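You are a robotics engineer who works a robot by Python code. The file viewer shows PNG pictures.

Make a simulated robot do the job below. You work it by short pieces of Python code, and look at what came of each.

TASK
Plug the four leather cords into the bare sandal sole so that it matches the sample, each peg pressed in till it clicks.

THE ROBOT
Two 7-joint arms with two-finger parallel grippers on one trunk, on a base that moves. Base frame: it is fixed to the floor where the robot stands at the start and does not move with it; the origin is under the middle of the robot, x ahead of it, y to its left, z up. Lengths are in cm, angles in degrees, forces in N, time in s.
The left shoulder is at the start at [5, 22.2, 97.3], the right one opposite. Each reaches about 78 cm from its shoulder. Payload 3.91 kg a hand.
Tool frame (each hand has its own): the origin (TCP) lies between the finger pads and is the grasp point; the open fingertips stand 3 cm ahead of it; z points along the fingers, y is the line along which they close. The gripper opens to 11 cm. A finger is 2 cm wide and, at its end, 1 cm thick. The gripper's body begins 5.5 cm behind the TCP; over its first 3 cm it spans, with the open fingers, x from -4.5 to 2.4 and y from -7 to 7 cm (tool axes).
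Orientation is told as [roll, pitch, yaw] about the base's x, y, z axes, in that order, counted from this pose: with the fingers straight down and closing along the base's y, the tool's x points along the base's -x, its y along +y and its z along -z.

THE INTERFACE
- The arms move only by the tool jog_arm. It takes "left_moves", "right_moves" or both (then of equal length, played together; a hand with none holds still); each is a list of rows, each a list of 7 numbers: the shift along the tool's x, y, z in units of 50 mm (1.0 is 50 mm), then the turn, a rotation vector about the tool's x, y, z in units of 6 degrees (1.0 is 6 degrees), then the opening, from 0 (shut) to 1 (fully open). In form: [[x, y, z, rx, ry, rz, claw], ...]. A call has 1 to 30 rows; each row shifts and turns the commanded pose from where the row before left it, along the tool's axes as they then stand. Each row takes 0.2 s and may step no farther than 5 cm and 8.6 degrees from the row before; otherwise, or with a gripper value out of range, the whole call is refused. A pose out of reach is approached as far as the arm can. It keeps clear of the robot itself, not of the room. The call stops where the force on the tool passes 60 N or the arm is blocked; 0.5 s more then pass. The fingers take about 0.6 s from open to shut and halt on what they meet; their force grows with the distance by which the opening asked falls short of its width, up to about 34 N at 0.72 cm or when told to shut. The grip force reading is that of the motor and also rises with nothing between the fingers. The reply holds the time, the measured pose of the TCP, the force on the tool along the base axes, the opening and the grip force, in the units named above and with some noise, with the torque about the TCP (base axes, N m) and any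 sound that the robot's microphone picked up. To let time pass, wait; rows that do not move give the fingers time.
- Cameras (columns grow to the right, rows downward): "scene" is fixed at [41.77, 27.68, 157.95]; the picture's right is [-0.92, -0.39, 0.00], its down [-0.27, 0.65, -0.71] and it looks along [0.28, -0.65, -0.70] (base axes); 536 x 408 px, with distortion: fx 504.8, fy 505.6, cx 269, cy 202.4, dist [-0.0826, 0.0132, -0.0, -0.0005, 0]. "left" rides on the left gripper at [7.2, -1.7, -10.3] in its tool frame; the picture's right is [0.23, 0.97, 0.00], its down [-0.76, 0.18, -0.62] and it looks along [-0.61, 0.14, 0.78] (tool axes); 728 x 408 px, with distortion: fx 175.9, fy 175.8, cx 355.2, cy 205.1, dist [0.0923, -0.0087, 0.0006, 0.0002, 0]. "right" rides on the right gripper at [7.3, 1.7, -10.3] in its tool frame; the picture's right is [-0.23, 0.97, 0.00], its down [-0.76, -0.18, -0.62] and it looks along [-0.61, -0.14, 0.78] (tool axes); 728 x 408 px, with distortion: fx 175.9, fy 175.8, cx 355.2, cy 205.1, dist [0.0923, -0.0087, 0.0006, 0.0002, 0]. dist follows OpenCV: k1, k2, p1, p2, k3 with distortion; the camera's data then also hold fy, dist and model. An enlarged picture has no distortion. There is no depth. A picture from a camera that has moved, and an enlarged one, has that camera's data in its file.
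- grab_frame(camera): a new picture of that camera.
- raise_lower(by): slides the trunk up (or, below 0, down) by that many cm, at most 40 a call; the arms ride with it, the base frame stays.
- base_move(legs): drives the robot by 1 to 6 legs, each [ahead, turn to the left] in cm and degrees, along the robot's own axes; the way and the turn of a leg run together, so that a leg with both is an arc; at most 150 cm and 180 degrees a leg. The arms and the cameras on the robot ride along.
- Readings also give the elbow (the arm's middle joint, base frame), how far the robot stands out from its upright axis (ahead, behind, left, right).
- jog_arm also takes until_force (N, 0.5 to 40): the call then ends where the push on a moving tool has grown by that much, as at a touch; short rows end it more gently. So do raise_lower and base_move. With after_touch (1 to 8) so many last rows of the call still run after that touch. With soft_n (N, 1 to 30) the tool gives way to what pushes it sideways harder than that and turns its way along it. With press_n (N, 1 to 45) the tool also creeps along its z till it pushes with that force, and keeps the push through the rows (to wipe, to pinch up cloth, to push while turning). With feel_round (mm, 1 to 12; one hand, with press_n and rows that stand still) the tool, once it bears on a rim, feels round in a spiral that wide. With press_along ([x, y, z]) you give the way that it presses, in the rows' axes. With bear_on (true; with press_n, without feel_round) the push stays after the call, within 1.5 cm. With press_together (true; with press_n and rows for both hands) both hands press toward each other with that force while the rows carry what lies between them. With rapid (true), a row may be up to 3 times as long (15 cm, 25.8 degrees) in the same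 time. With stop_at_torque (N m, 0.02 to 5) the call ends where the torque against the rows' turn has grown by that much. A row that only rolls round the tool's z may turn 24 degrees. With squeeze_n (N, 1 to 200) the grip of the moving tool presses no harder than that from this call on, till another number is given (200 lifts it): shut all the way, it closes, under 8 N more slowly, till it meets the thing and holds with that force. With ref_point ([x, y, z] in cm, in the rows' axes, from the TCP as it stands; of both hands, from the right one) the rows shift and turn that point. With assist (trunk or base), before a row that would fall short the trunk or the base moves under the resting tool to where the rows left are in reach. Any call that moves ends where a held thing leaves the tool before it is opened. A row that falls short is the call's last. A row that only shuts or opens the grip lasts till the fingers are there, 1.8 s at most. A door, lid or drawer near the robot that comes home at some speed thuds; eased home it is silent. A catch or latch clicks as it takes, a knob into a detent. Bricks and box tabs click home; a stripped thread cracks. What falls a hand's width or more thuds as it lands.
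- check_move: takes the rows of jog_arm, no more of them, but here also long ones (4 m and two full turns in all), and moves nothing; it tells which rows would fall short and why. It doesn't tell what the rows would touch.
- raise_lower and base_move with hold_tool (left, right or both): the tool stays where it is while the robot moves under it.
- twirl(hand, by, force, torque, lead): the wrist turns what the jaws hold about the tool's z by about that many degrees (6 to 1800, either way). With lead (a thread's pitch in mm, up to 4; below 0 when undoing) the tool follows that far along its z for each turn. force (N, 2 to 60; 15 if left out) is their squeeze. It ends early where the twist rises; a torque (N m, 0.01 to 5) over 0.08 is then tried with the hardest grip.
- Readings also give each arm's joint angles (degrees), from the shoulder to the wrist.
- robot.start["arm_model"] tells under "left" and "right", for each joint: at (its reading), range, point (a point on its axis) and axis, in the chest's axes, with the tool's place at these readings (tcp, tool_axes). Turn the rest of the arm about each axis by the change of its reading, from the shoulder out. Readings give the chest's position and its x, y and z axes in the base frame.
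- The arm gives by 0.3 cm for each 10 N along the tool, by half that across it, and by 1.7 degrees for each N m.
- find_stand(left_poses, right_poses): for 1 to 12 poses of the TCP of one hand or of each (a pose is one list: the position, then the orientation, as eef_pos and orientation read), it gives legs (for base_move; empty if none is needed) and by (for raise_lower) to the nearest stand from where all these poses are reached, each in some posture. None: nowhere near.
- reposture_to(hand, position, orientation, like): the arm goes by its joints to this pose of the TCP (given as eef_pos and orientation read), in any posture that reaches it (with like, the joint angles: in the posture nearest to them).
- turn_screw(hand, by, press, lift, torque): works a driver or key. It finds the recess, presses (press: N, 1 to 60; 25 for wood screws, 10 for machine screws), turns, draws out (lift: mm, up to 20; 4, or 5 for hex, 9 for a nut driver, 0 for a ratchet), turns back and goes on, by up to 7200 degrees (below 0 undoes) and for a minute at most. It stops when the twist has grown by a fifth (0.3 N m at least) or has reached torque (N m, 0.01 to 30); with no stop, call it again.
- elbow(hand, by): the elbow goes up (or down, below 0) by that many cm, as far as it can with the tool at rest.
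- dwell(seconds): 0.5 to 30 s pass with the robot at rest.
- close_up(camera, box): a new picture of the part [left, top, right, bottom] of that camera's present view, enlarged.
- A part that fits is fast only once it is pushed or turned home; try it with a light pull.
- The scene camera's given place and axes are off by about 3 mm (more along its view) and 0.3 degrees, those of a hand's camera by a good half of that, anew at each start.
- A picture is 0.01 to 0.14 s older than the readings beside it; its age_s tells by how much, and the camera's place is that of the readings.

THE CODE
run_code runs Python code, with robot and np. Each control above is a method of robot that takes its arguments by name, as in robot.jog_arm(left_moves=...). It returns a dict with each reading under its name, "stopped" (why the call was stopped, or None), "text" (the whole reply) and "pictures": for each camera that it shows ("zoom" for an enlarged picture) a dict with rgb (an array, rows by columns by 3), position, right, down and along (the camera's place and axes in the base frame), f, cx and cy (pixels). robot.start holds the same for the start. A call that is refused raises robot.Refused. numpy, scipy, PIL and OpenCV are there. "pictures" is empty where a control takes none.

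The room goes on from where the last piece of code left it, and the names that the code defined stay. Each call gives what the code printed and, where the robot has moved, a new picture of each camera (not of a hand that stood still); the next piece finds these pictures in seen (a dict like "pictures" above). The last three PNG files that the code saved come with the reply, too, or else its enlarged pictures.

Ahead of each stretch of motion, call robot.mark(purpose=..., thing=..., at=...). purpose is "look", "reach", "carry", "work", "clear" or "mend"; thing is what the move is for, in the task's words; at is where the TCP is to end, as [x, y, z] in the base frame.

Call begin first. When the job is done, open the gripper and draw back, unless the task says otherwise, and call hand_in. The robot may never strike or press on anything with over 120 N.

Request:
begin()

```text
The code runs in /workdir/runs/start0.
t: 0.0
left_eef_pos: [40.3, 0.68, 116.51]
left_orientation: [0.0, 0.0, 0.1]
left_ft_force: [0.0, 0.5, 0.0]
left_moment: [-0.03, 0.01, 0.0]
left_gripper_width: 11.02
left_grasp_force: 0.1
left_joint angles: [147.0, -4.7, -117.2, 41.1, -30.1, 115.2, -134.6]
left_elbow: [21.55, 18.14, 121.63]
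right_eef_pos: [31.74, -39.13, 109.64]
right_orientation: [0.0, 0.0, 0.2]
right_ft_force: [-1.4, -0.3, -0.5]
right_moment: [-0.01, 0.01, 0.01]
right_gripper_width: 11.01
right_grasp_force: 0.1
right_joint angles: [2.3, 128.6, 25.2, 89.5, 132.0, -111.9, 16.1]
right_elbow: [5.87, -44.72, 116.88]
trunk travel left (down, up): [-21.5, 26.8]
robot x, y, heading: [-0.07, 0.1, 0.1]
stands out: [45.1, 29.3, 29.3, 51.9]
chest position: [-0.03, -0.01, 97.27]
chest axes: [[1.0, 0.0, 0.0], [0.0, 1.0, 0.0], [0.0, 0.0, 1.0]]
at 0 s; pictures: scene, right, left
```

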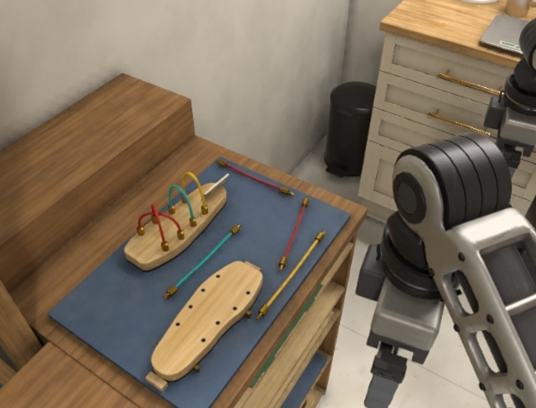

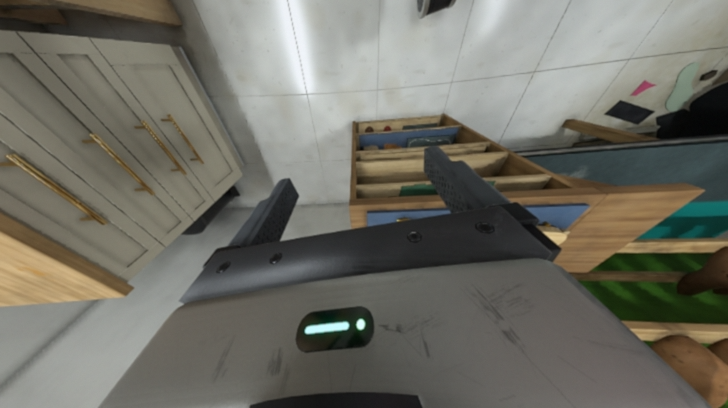

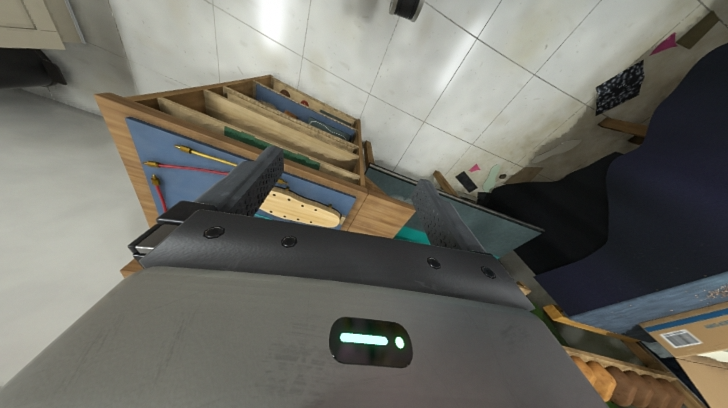

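```python
from PIL import Image
import cv2
print(robot.start.keys())
print(robot.start['arm_model'])
for k,v in robot.start['pictures'].items():
    print(k,{a:b for a,b in v.items() if a!='rgb'})
z1=robot.close_up(camera='scene',box=[115,160,245,280])
z2=robot.close_up(camera='scene',box=[135,245,285,400])
z3=robot.close_up(camera='scene',box=[150,145,350,330])
print(z1['text'])
for z in (z1,z2,z3):
    print({a:(b if a!='rgb' else b.shape) for a,b in z['pictures']['zoom'].items()})
```

```text
dict_keys(['stopped', 'text', 't', 'left_eef_pos', 'left_orientation', 'left_ft_force', 'left_moment', 'left_gripper_width', 'left_grasp_force', 'left_joint angles', 'left_elbow', 'right_eef_pos', 'right_orientation', 'right_ft_force', 'right_moment', 'right_gripper_width', 'right_grasp_force', 'right_joint angles', 'right_elbow', 'trunk travel left (down, up)', 'robot x, y, heading', 'stands out', 'chest position', 'chest axes', 'pictures', 'arm_model'])
{'left': {'at': [147.0, -4.66, -117.18, 41.07, -30.08, 115.16, -134.56], 'range': [[-66.0, 170.0], [-23.0, 147.0], [-147.0, 147.0], [2.0, 144.0], [-164.0, 164.0], [-115.0, 115.0], [-172.0, 172.0]], 'point': [[5.0, 15.78, 0.0], [5.0, 22.22, 0.0], [9.85, 21.5, 7.46], [21.84, 18.03, 24.26], [27.89, 13.33, 29.76], [40.33, 0.72, 38.11], [40.33, 0.71, 32.61]], 'axis': [[0.0, -1.0, 0.0], [-0.8387, 0.0, 0.5446], [-0.5428, 0.0813, -0.8359], [0.7663, 0.4553, -0.4533], [-0.635, 0.6438, -0.4268], [0.712, 0.7022, 0.0], [-0.0013, 0.0013, 1.0]], 'slides': [False, False, False, False, False, False, False], 'tcp': [40.35, 0.69, 19.11], 'tool_axes': [[-1.0, -0.0008, -0.0013], [-0.0008, 1.0, -0.0013], [0.0013, -0.0013, -1.0]]}, 'right': {'at': [2.29, 128.61, 25.16, 89.52, 131.98, -111.91, 16.14], 'range': [[-66.0, 170.0], [-23.0, 147.0], [-147.0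, 147.0], [2.0, 144.0], [-164.0, 164.0], [-115.0, 115.0], [-172.0, 172.0]], 'point': [[5.0, -15.78, 0.0], [5.0, -22.22, 0.0], [4.78, -29.2, 5.57], [6.04, -44.95, 19.29], [14.19, -44.13, 23.97], [31.64, -39.06, 31.28], [31.64, -39.06, 25.78]], 'axis': [[0.0, -1.0, 0.0], [-0.9992, 0.0, -0.0399], [-0.0249, -0.7814, 0.6236], [-0.453, 0.5649, 0.6897], [0.8909, 0.2588, 0.3732], [0.2789, -0.9603, 0.0], [0.0, 0.0, -1.0]], 'slides': [False, False, False, False, False, False, False], 'tcp': [31.64, -39.06, 12.28], 'tool_axes': [[-1.0, -0.001, 0.0], [-0.001, 1.0, 0.0], [0.0, 0.0, -1.0]]}}
scene {'position': array([ 41.77,  27.68, 157.95]), 'right': array([-0.9211, -0.3893,  0.    ]), 'down': array([-0.2742,  0.6487, -0.7099]), 'along': array([ 0.2764, -0.6539, -0.7043]), 'f': 504.8, 'cx': 269.0, 'cy': 202.4, 'fy': 505.6, 'dist': array([-0.0826,  0.0132, -0.    , -0.0005,  0.    ]), 'model': 'radial', 'age_s': 0.031}
right {'position': array([ 24.42, -37.5 , 119.74]), 'right': array([0.2258, 0.9742, 0.0013]), 'down': array([ 0.7613, -0.1774,  0.6237]), 'along': array([ 0.6079, -0.1398, -0.7816]), 'f': 175.9, 'cx': 355.2, 'cy': 205.1, 'fy': 175.8, 'dist': array([ 0.0923, -0.0087,  0.0006,  0.0002,  0.    ]), 'model': 'radial', 'age_s': 0.035}
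left {'position': array([ 33.04,  -1.05, 126.66]), 'right': array([-0.226 ,  0.9741, -0.0025]), 'down': array([0.7603, 0.1781, 0.6246]), 'along': array([ 0.609 ,  0.1393, -0.7809]), 'f': 175.9, 'cx': 355.2, 'cy': 205.1, 'fy': 175.8, 'dist': array([ 0.0923, -0.0087,  0.0006,  0.0002,  0.    ]), 'model': 'radial', 'age_s': 0.036}
3.38 times; it has an f, cx and cy of its own
{'position': array([ 41.77,  27.68, 157.95]), 'right': array([-0.9211, -0.3893,  0.    ]), 'down': array([-0.2742,  0.6487, -0.7099]), 'along': array([ 0.2764, -0.6539, -0.7043]), 'f': 1706.0, 'cx': 571.2, 'cy': 144.0, 'age_s': 0.031, 'rgb': (408, 536, 3)}
{'position': array([ 41.77,  27.68, 157.95]), 'right': array([-0.9211, -0.3893,  0.    ]), 'down': array([-0.2742,  0.6487, -0.7099]), 'along': array([ 0.2764, -0.6539, -0.7043]), 'f': 1301.7, 'cx': 423.0, 'cy': -109.9, 'age_s': 0.031, 'rgb': (408, 536, 3)}
{'position': array([ 41.77,  27.68, 157.95]), 'right': array([-0.9211, -0.3893,  0.    ]), 'down': array([-0.2742,  0.6487, -0.7099]), 'along': array([ 0.2764, -0.6539, -0.7043]), 'f': 1106.9, 'cx': 310.2, 'cy': 126.2, 'age_s': 0.031, 'rgb': (408, 536, 3)}
at 0 s; pictures: 002_zoom.png, 003_zoom.png, 004_zoom.png
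```

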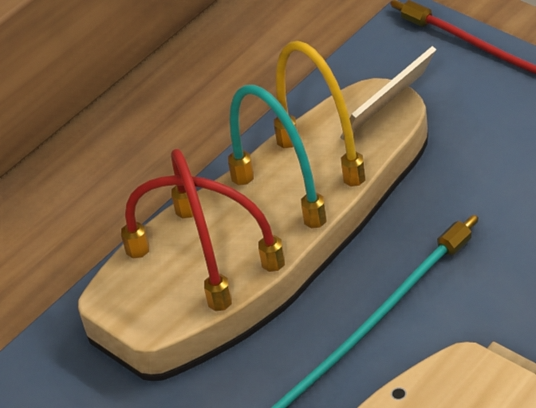

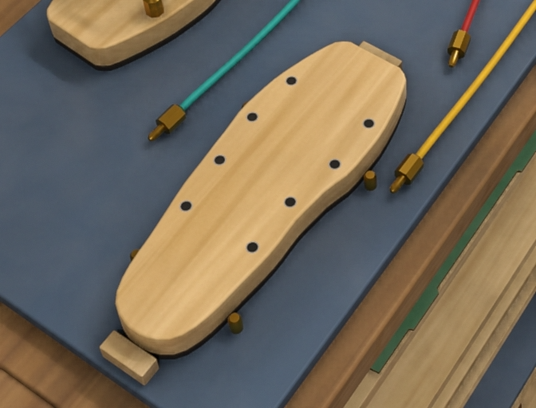

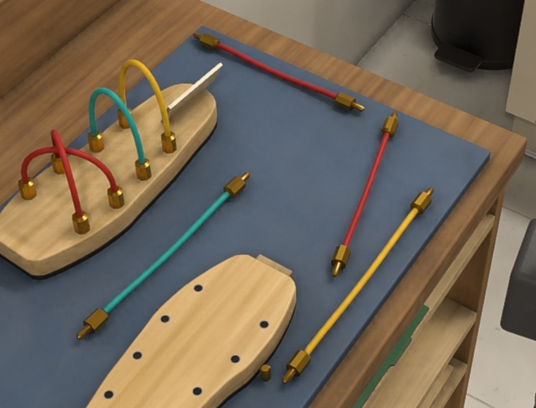

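```python
def zoom(cam,box):
    return robot.close_up(camera=cam,box=list(map(float,box)))['pictures']['zoom']
def save(p,name,s=1):
    a=p['rgb'] if isinstance(p,dict) else p
    im=Image.fromarray(np.asarray(a).astype(np.uint8))
    if s!=1: im=im.resize((int(im.width*s),int(im.height*s)),Image.LANCZOS)
    im.save(name)
zA=zoom('scene',[125,195,205,256]); save(zA,'a.png',2)
zB=zoom('left',[130,120,290,210]); save(zB,'b.png',1.5)
zC=zoom('left',[240,170,360,238]); save(zC,'c.png',1.5)
for z in (zA,zB,zC): print({a:(b if a!='rgb' else b.shape) for a,b in z.items()})
```

```text
{'position': array([ 41.77,  27.68, 157.95]), 'right': array([-0.9211, -0.3893,  0.    ]), 'down': array([-0.2742,  0.6487, -0.7099]), 'along': array([ 0.2764, -0.6539, -0.7043]), 'f': 3342.5, 'cx': 960.2, 'cy': 50.4, 'age_s': 0.031, 'rgb': (408, 536, 3)}
{'position': array([ 33.04,  -1.05, 126.66]), 'right': array([-0.226 ,  0.9741, -0.0025]), 'down': array([0.7603, 0.1781, 0.6246]), 'along': array([ 0.609 ,  0.1393, -0.7809]), 'f': 822.1, 'cx': 987.2, 'cy': 386.2, 'age_s': 0.036, 'rgb': (409, 728, 3)}
{'position': array([ 33.04,  -1.05, 126.66]), 'right': array([-0.226 ,  0.9741, -0.0025]), 'down': array([0.7603, 0.1781, 0.6246]), 'along': array([ 0.609 ,  0.1393, -0.7809]), 'f': 1060.4, 'cx': 684.9, 'cy': 211.0, 'age_s': 0.036, 'rgb': (409, 728, 3)}
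at 0 s; pictures: a.png, b.png, c.png
```

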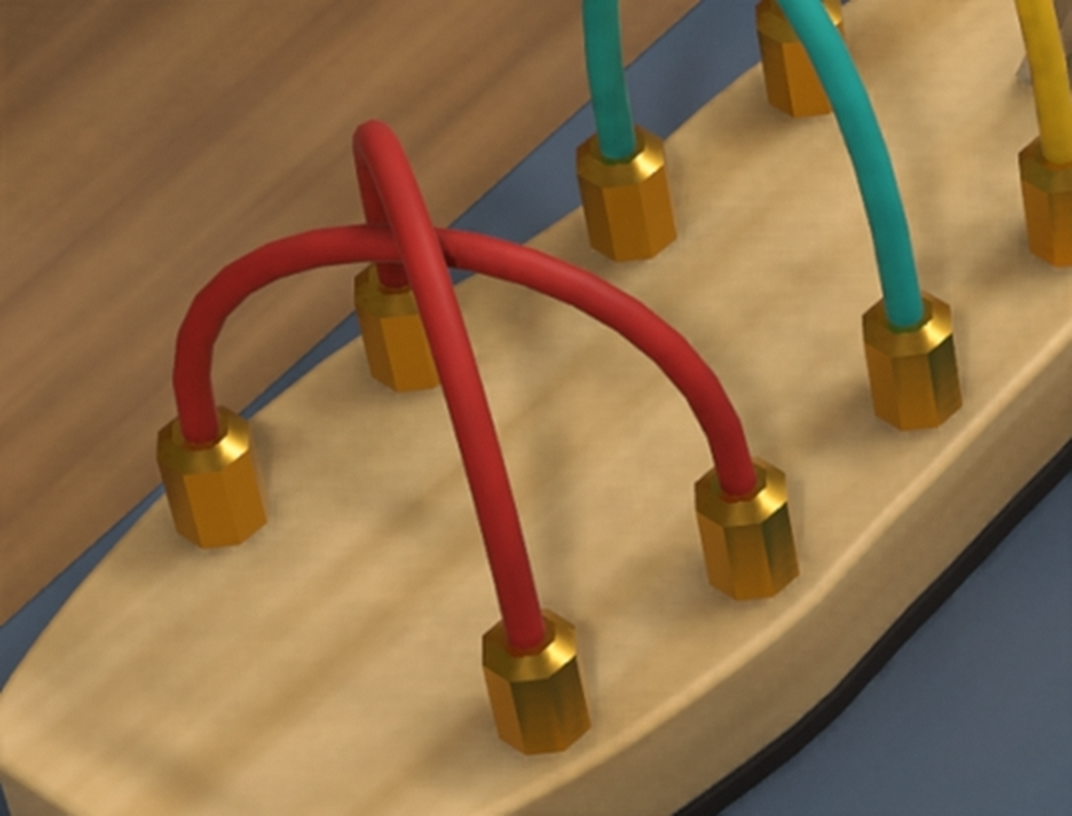

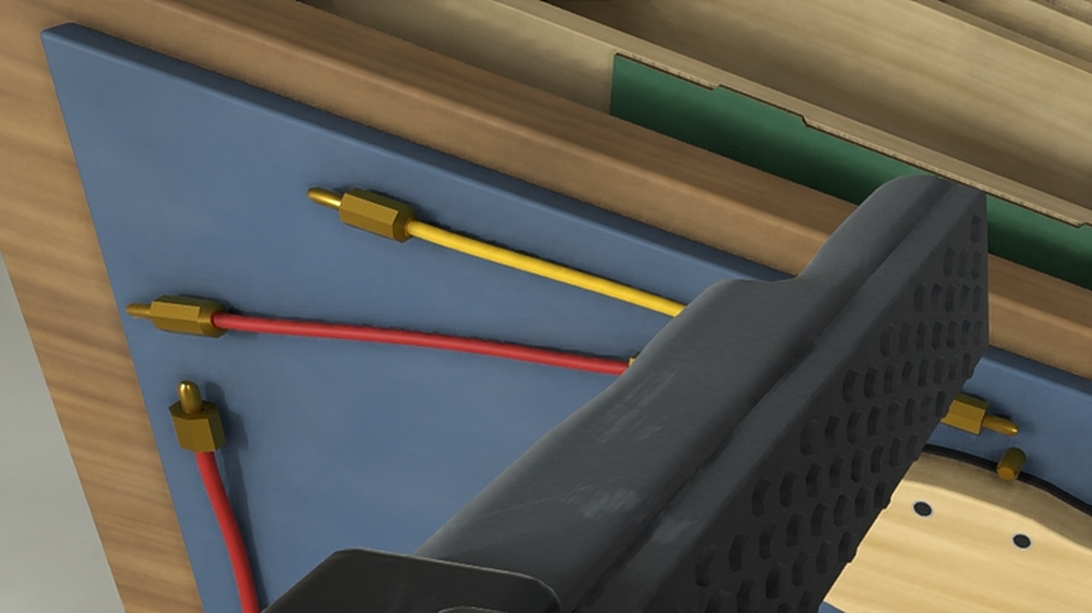

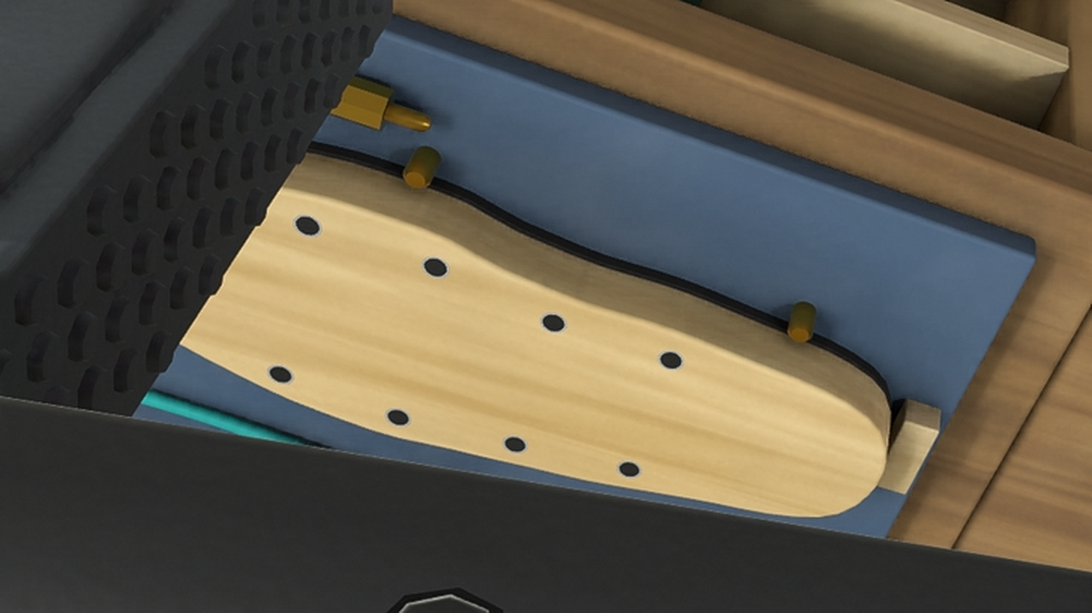

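```python
from scipy import ndimage as ndi
from scipy.spatial.transform import Rotation as Rot
np.set_printoptions(precision=2,suppress=True,linewidth=150)
def ray(p,u,v):
    if 'dist' in p:
        K=np.array([[p['f'],0,p['cx']],[0,p.get('fy',p['f']),p['cy']],[0,0,1]])
        x,y=cv2.undistortPointsIter(np.array([[[u,v]]],float),K,np.array(p['dist'],float),None,None,(3,100,1e-9))[0,0]
    else:
        x=(u-p['cx'])/p['f'];y=(v-p['cy'])/p['f']
    d=p['along']+x*p['right']+y*p['down']
    return np.array(p['position'],float),d/np.linalg.norm(d)
def proj(p,P):
    d=np.array(P,float)-p['position']
    x=d@p['right']/(d@p['along']);y=d@p['down']/(d@p['along'])
    if 'dist' in p:
        k1,k2,p1,p2,k3=p['dist'];r2=x*x+y*y;k=1+k1*r2+k2*r2*r2
        x,y=x*k+2*p1*x*y+p2*(r2+2*x*x),y*k+p1*(r2+2*y*y)+2*p2*x*y
    return np.stack([p['cx']+p['f']*x,p['cy']+p.get('fy',p['f'])*y],-1)
def tri(rays):
    A=np.zeros((3,3));b=np.zeros(3)
    for o,d in rays:
        M=np.eye(3)-np.outer(d,d);A+=M;b+=M@o
    P=np.linalg.solve(A,b)
    return P,[float(np.linalg.norm(np.cross(P-o,d))) for o,d in rays]
def onz(p,u,v,z):
    o,d=ray(p,u,v);return o+d*(z-o[2])/d[2]
def darkblobs(p,thr=75,amin=15,amax=3000):
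    g=p['rgb'].astype(float)
    m=g.max(2)<thr
    l,n=ndi.label(m);out=[]
    for i in range(1,n+1):
        mm=l==i;a=mm.sum()
        if amin<a<amax:
            ring=ndi.binary_dilation(mm,iterations=6)&~ndi.binary_dilation(mm,iterations=4)
            c=g[ring].mean(0)
            if c[0]>140 and c[0]>c[2]+25:
                v,u=ndi.center_of_mass(mm);out.append((u,v,a))
    return out
zS=zoom('scene',[160,265,260,345]); save(zS,'a.png',2)
hs=darkblobs(zS,85);hl=darkblobs(zC,95)
print(np.array(hs));print(np.array(hl))
zR=zoom('right',[350,190,470,235]); save(zR,'b.png',1.5)
zR2=zoom('right',[500,190,620,258]); save(zR2,'c.png',1.5)
```

```text
[[310.12  56.7  216.  ]
 [233.83 127.09 234.  ]
 [460.96 139.94 235.  ]
 [170.44 210.95 258.  ]
 [394.62 219.16 261.  ]
 [307.93 292.89 280.  ]
 [104.91 300.67 284.  ]
 [234.1  381.04 309.  ]]
[[204.59 150.29 140.  ]
 [289.93 177.99 133.  ]
 [368.5  215.   124.  ]
 [446.82 240.04 114.  ]
 [186.59 249.46 110.  ]
 [264.94 278.01 100.  ]
 [342.94 296.01  96.  ]
 [419.09 312.87  95.  ]]
at 0 s; pictures: a.png, b.png, c.png
```

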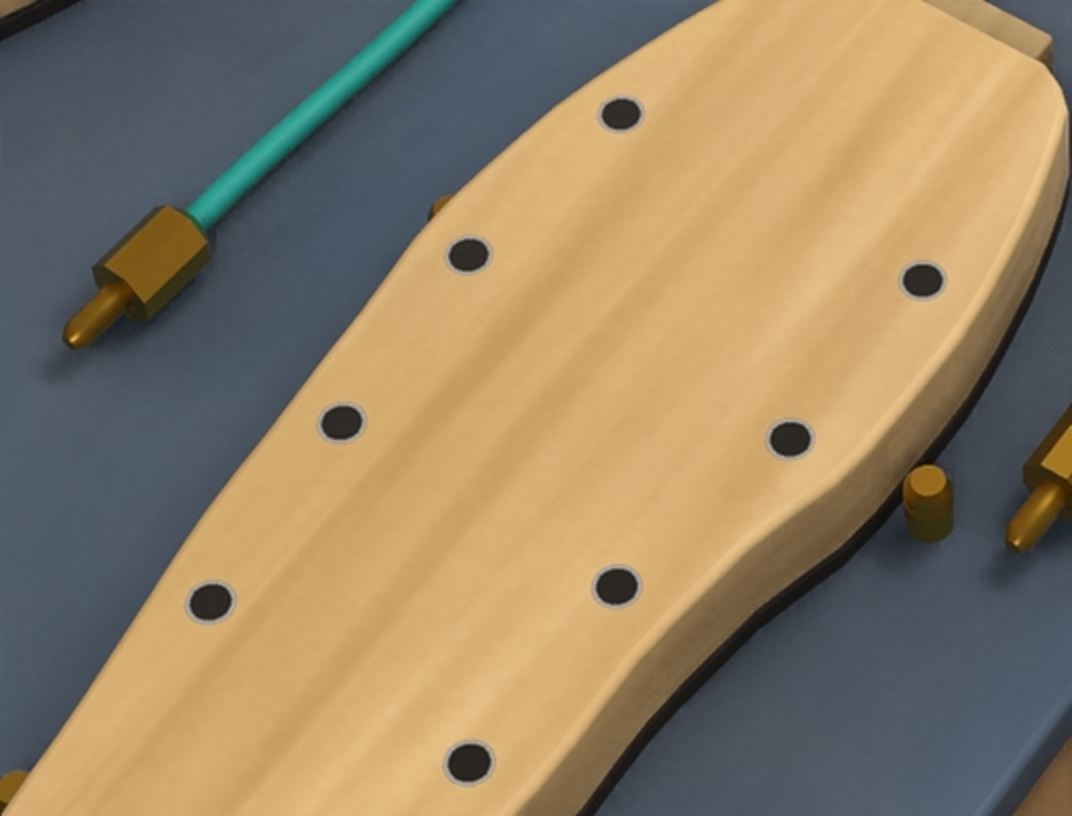

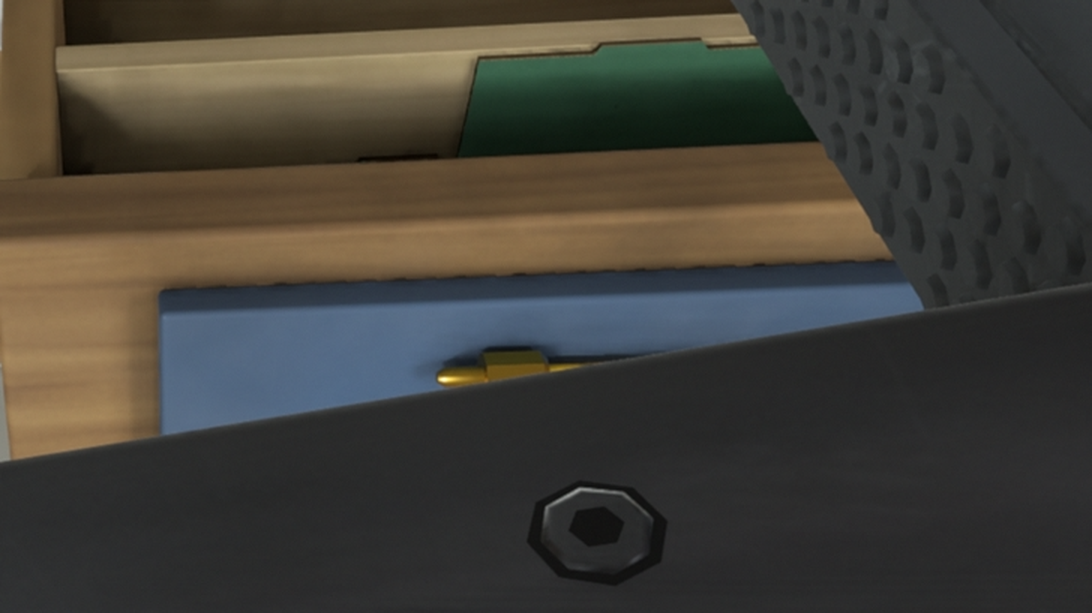

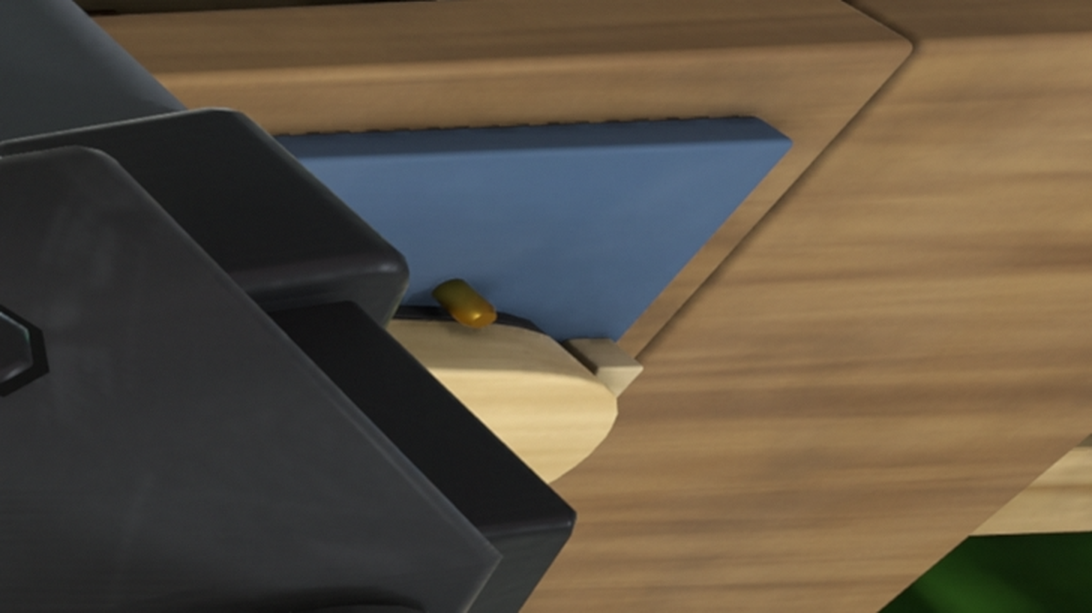

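```python
# names: N1..N4 near side (toe->heel), F1..F4 far side
sidx={'F1':0,'F2':1,'N1':2,'F3':3,'N2':4,'N3':5,'F4':6,'N4':7}
lidx={'N1':0,'N2':1,'N3':2,'N4':3,'F1':4,'F2':5,'F3':6,'F4':7}
H={}
for k in sorted(sidx):
    P,e=tri([ray(zS,*hs[sidx[k]][:2]),ray(zC,*hl[lidx[k]][:2])]);H[k]=P;print(k,P,np.round(e,2))
S0=robot.start['pictures']['scene']
z3p=z3['pictures']['zoom'];z1p=z1['pictures']['zoom'];z2p=z2['pictures']['zoom']
print('mat corner near right',tri([ray(z3p,490,151),ray(zB,42/1.5,33/1.5),ray(zR,161/1.5,311/1.5)]))
print('mat corner near left',tri([ray(zC,1036/1.5,257/1.5),ray(zR2,792/1.5,142/1.5)]))
print('yellow tip',tri([ray(z3p,432,188),ray(zB,308/1.5,194/1.5),ray(zR,437/1.5,378/1.5)]))
print('yellow tip2',tri([ray(zS,1014/2,547/2),ray(zC,431/1.5,124/1.5)]))
print('red tip',tri([ray(z3p,394,112),ray(zB,127/1.5,310/1.5)]))
print('red2 tip',tri([ray(z3p,364,108),ray(zB,187/1.5,383/1.5)]))
zs=[zoom('scene',b) for b in ([210,145,300,213],[255,185,345,253],[215,215,305,283])]
for p,n in zip(zs,'abc'): save(p,n+'.png',2)
```

```text
F1 [ 69.79 -16.5   89.21] [0.01 0.01]
F2 [ 70.78 -12.95  89.25] [0.02 0.02]
F3 [71.08 -9.29 89.3 ] [0.02 0.02]
F4 [71.32 -5.61 89.36] [0.02 0.02]
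N1 [ 63.73 -15.41  89.2 ] [0.02 0.02]
N2 [ 64.39 -11.79  89.26] [0.03 0.03]
N3 [65.68 -8.31 89.32] [0.03 0.03]
N4 [66.33 -4.71 89.36] [0.03 0.03]
mat corner near right (array([ 53.28, -41.26,  87.07]), [0.37544082645482263, 0.20634352240213819, 0.34057909975046435])
mat corner near left (array([61.59,  5.77, 86.95]), [0.04883446775701558, 0.048834467757003105])
yellow tip (array([ 56.51, -34.44,  87.86]), [0.30859732005026297, 0.2060650372493821, 0.2838481489138563])
yellow tip2 (array([ 60.84, -12.51,  87.2 ]), [0.05766866665108848, 0.05766866665108041])
red tip (array([ 63.39, -43.55,  86.45]), [0.06777110382570908, 0.06777110382568852])
red2 tip (array([ 66.05, -42.55,  86.73]), [0.03618247068300215, 0.036182470683012405])
at 0 s; pictures: a.png, b.png, c.png
```

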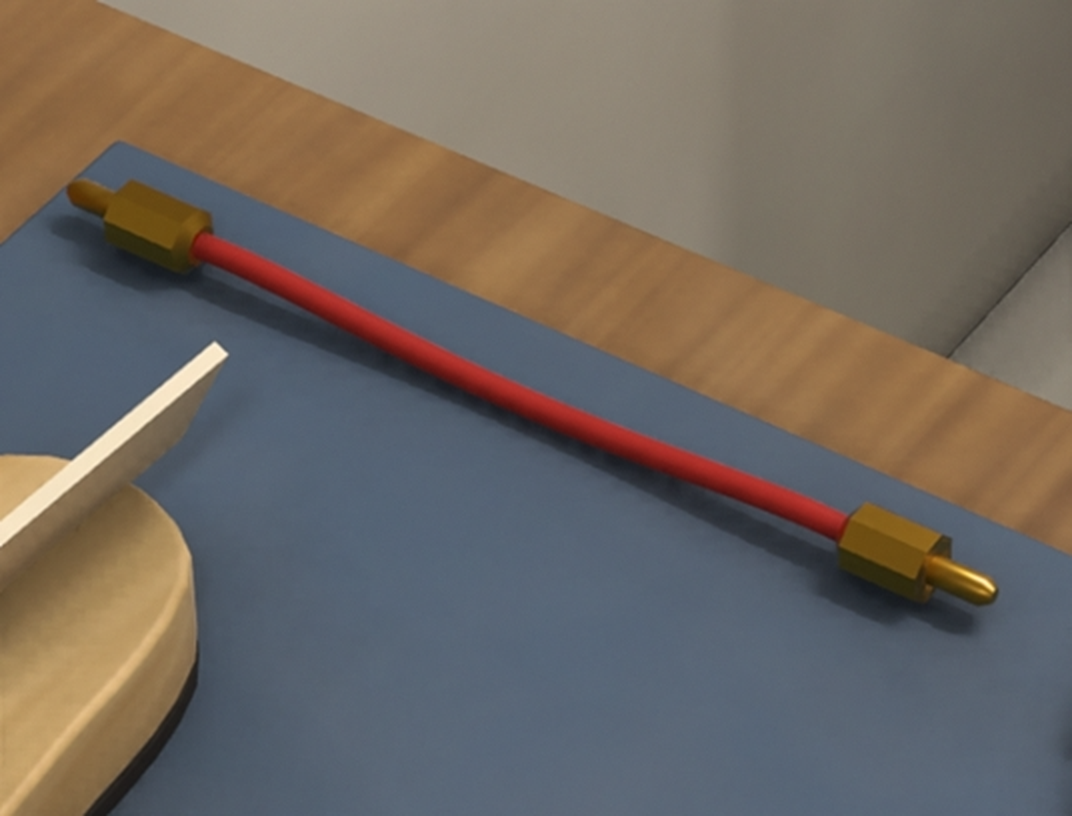

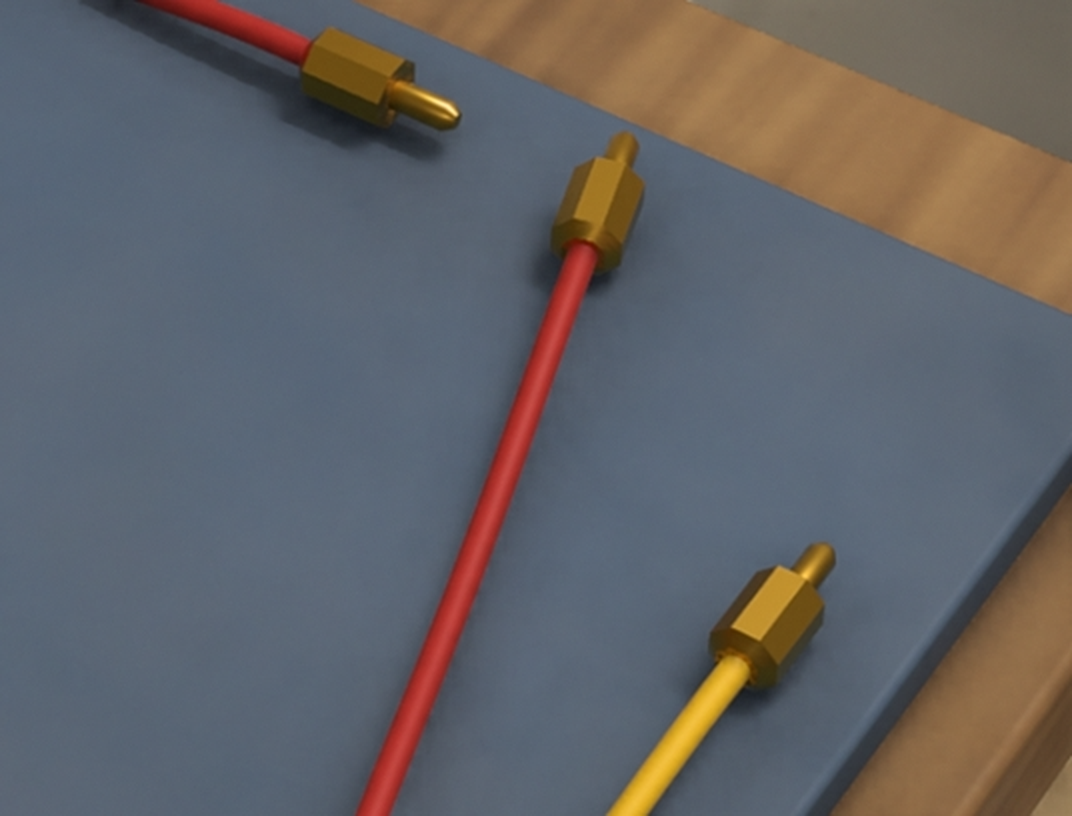

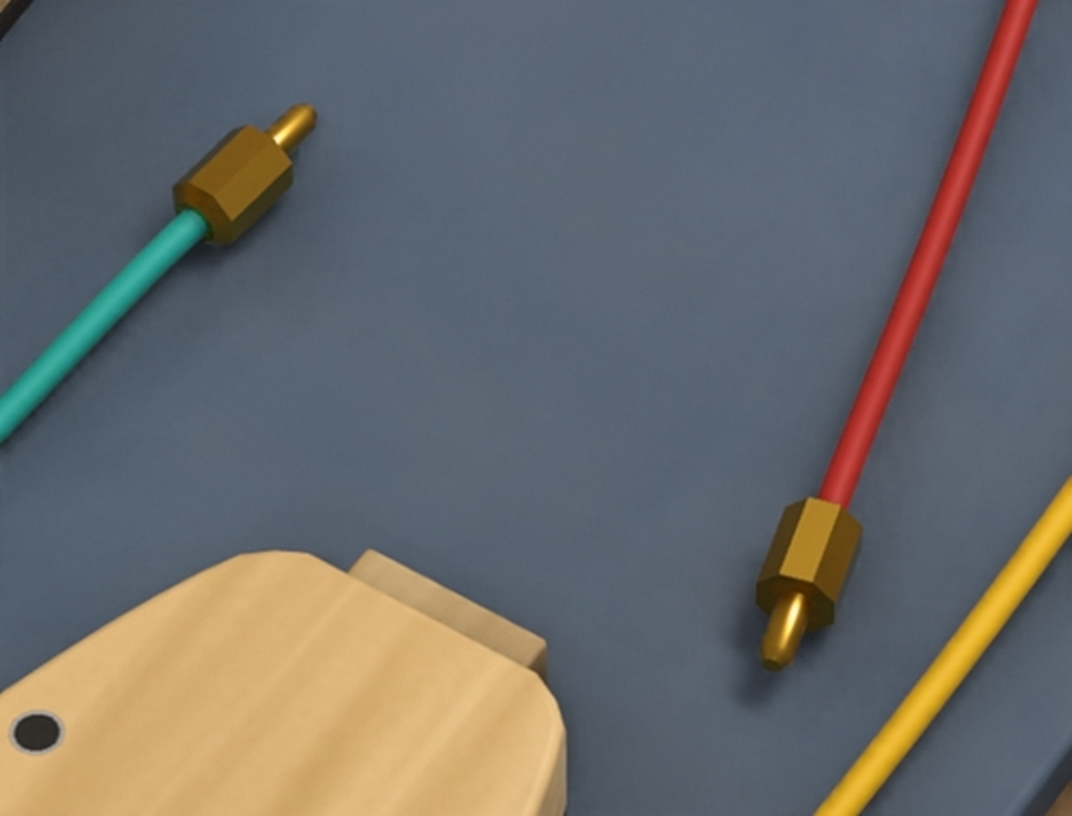

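```python
zY=zoom('scene',[230,280,310,341])
zp=87.3
def g(p,u,v,z=zp,s=2): return onz(p,(u+0.5)/s-0.5,(v+0.5)/s-0.5,z)
pegs={'rA_far':(g(zs[0],68,187),g(zs[0],200,245)),'rA_near':(g(zs[0],997,593),g(zs[0],840,527)),
'rB_right':(g(zs[1],626,137),g(zs[1],583,250)),'rB_left':(g(zs[2],773,665),g(zs[2],833,510)),
'y_right':(g(zs[1],826,549),g(zs[1],735,665)),
't_right':(g(zs[2],310,108),g(zs[2],195,220)),'t_left':(g(zS,70,343),g(zS,195,222))}
for k,(a,b) in pegs.items(): print(k,a,b,np.linalg.norm(a-b),np.degrees(np.arctan2(*(a-b)[1::-1])))
yl=g(zS,1014,547)
print('len rA',np.linalg.norm(pegs['rA_far'][0]-pegs['rA_near'][0]),'rB',np.linalg.norm(pegs['rB_right'][0]-pegs['rB_left'][0]),'t',np.linalg.norm(pegs['t_right'][0]-pegs['t_left'][0]),'y',np.linalg.norm(pegs['y_right'][0]-yl),yl)
# sample pegs base
sp={'a1':(222,520),'b1':(543,725),'a2':(410,365),'b2':(752,570),'a3':(632,235),'b3':(915,402)}
for k,v in sp.items(): print(k,g(zA,*v,z=89.3))
def topmap(ps,z,x0,x1,y0,y1,res=0.05):
    xs=np.arange(x1,x0,-res);ys=np.arange(y1,y0,-res)
    X,Y=np.meshgrid(xs,ys,indexing='ij')
    P=np.stack([X,Y,np.full_like(X,z)],-1)
    out=np.zeros(X.shape+(3,),np.uint8)
    for p in ps:
        uv=proj(p,P).astype(np.float32)
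        im=cv2.remap(np.ascontiguousarray(p['rgb']).astype(np.uint8),uv[...,0],uv[...,1],cv2.INTER_CUBIC)
        h,w=p['rgb'].shape[:2]
        m=(uv[...,0]>1)&(uv[...,0]<w-2)&(uv[...,1]>1)&(uv[...,1]<h-2)&((P-p['position'])@p['along']>0)
        out[m]=im[m]
    return out
tm=topmap([S0,z3p,z2p,z1p],87.3,45,115,-60,20,0.08)
for x in range(50,115,10): cv2.line(tm,(0,int((115-x)/.08)),(tm.shape[1],int((115-x)/.08)),(255,255,255),1);cv2.putText(tm,str(x),(2,int((115-x)/.08)-2),0,.5,(255,255,255))
for y in range(-50,20,10): cv2.line(tm,(int((20-y)/.08),0),(int((20-y)/.08),tm.shape[0]),(255,255,255),1);cv2.putText(tm,str(y),(int((20-y)/.08)+2,15),0,.5,(255,255,255))
save(tm,'a.png')
zT=zoom('scene',[160,165,240,226]);save(zT,'b.png',2);save(zY,'c.png',2)
```

```text
rA_far [ 85.22 -45.34  87.3 ] [ 82.28 -44.82  87.3 ] 2.9858762563446235 -10.029870775695645
rA_near [ 65.78 -41.95  87.3 ] [ 68.85 -42.43  87.3 ] 3.1060915397133906 171.13113669897754
rB_right [ 63.03 -42.58  87.3 ] [ 62.77 -39.76  87.3 ] 2.8349941448250364 -84.78130511505559
rB_left [ 61.14 -23.05  87.3 ] [ 61.41 -26.11  87.3 ] 3.0697103200896088 94.90325920572984
y_right [ 56.93 -34.98  87.3 ] [ 57.46 -32.12  87.3 ] 2.9055943523115775 -100.58991908104088
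t_right [ 72.18 -30.51  87.3 ] [ 72.83 -27.63  87.3 ] 2.955168841858472 -102.63208774987729
t_left [76.85 -9.99 87.3 ] [ 76.18 -12.91  87.3 ] 3.000570768423185 77.19525547023022
len rA 19.73097673550492 rB 19.624621869619727 t 21.05040369726504 y 22.801616991334534 [ 60.86 -12.52  87.3 ]
a1 [ 87.   -19.48  89.3 ]
b1 [ 81.03 -18.04  89.3 ]
a2 [ 86.18 -22.97  89.3 ]
b2 [ 79.85 -21.51  89.3 ]
a3 [ 84.62 -26.39  89.3 ]
b3 [ 79.32 -25.11  89.3 ]
at 0 s; pictures: a.png, b.png, c.png
```

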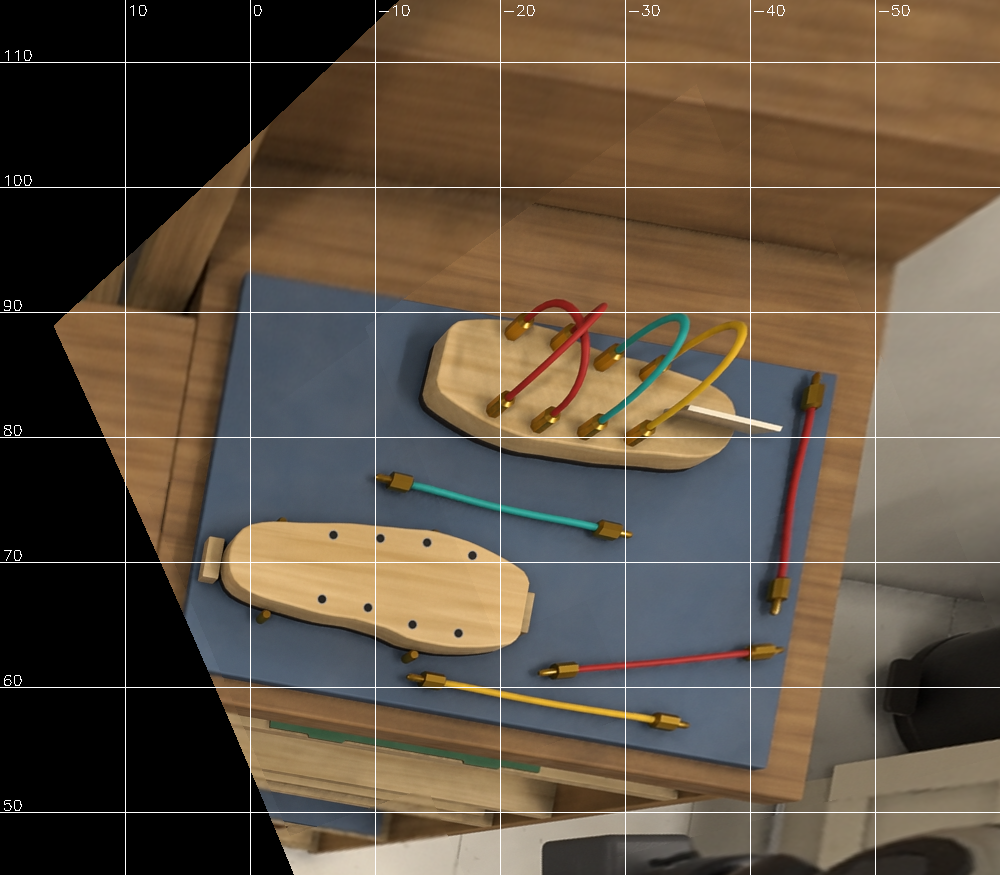

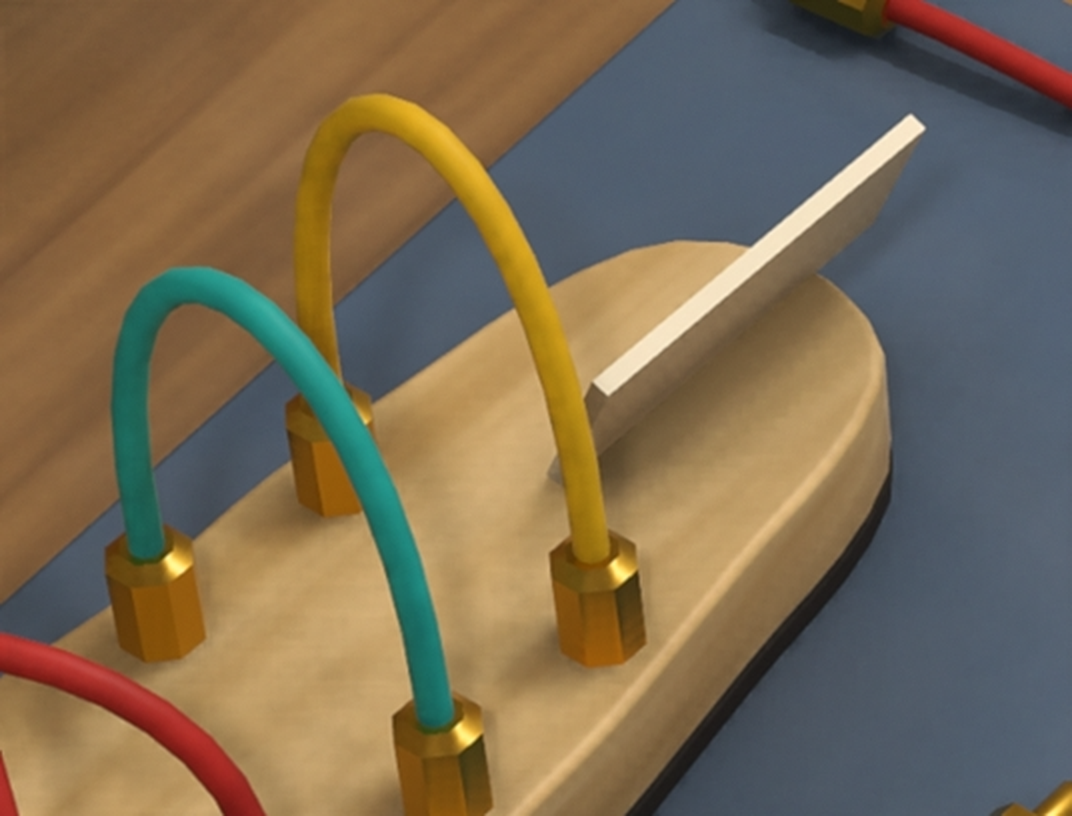

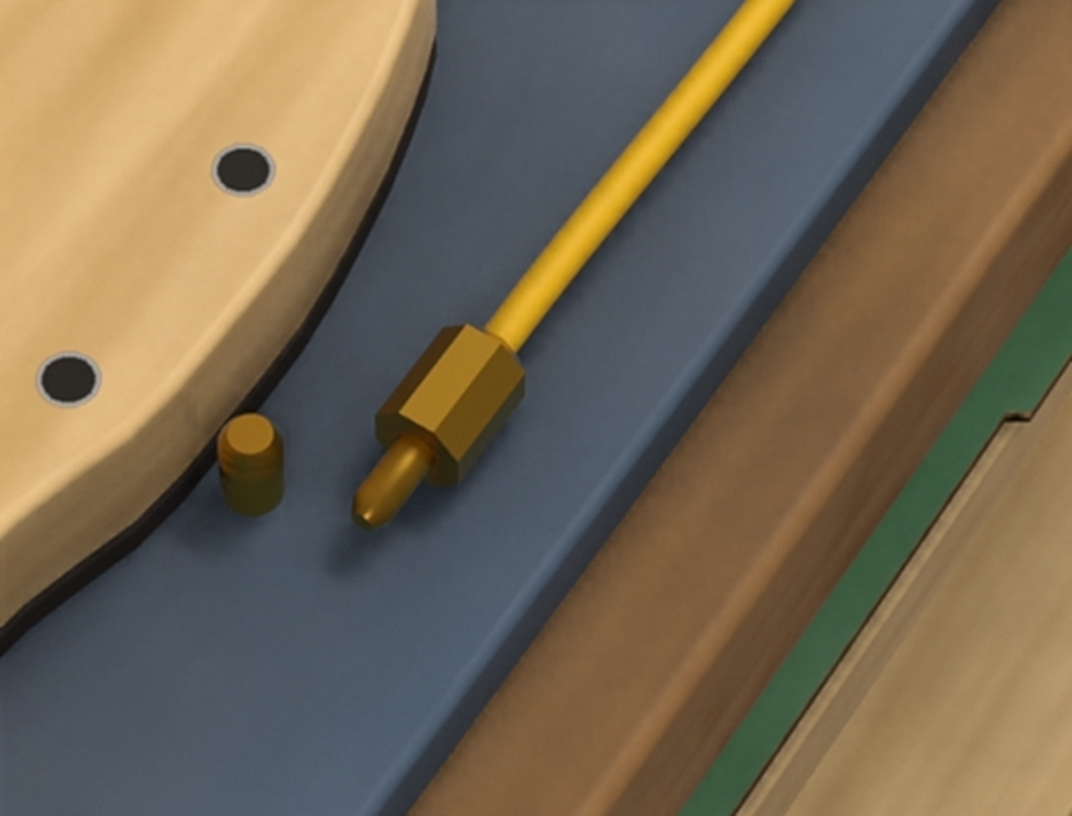

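```python
zG=zoom('scene',[310,240,490,408]);save(zG,'a.png',2)
zF1=zoom('right',[220,160,330,250]);save(zF1,'b.png',1.5)
zF2=zoom('right',[400,135,540,225]);save(zF2,'c.png',1.5)
def Rof(o):
    return Rot.from_euler('xyz',o,degrees=True).as_matrix()@np.diag([-1.,1,-1])
def oof(R):
    return Rot.from_matrix(R@np.diag([-1.,1,-1])).as_euler('xyz',degrees=True)
st=robot.start
print(np.round(proj(zG,np.array(st['left_eef_pos'])+np.array([[0,5.5,-3],[0,-5.5,-3],[0,7,5.5],[0,-7,5.5],[4.5,7,5.5],[-2.4,7,5.5]]))*2))
```

```text
[[417. 772.]
 [541. 317.]
 [475. 631.]
 [638.  17.]
 [206. 531.]
 [625. 687.]]
at 0 s; pictures: a.png, b.png, c.png
```

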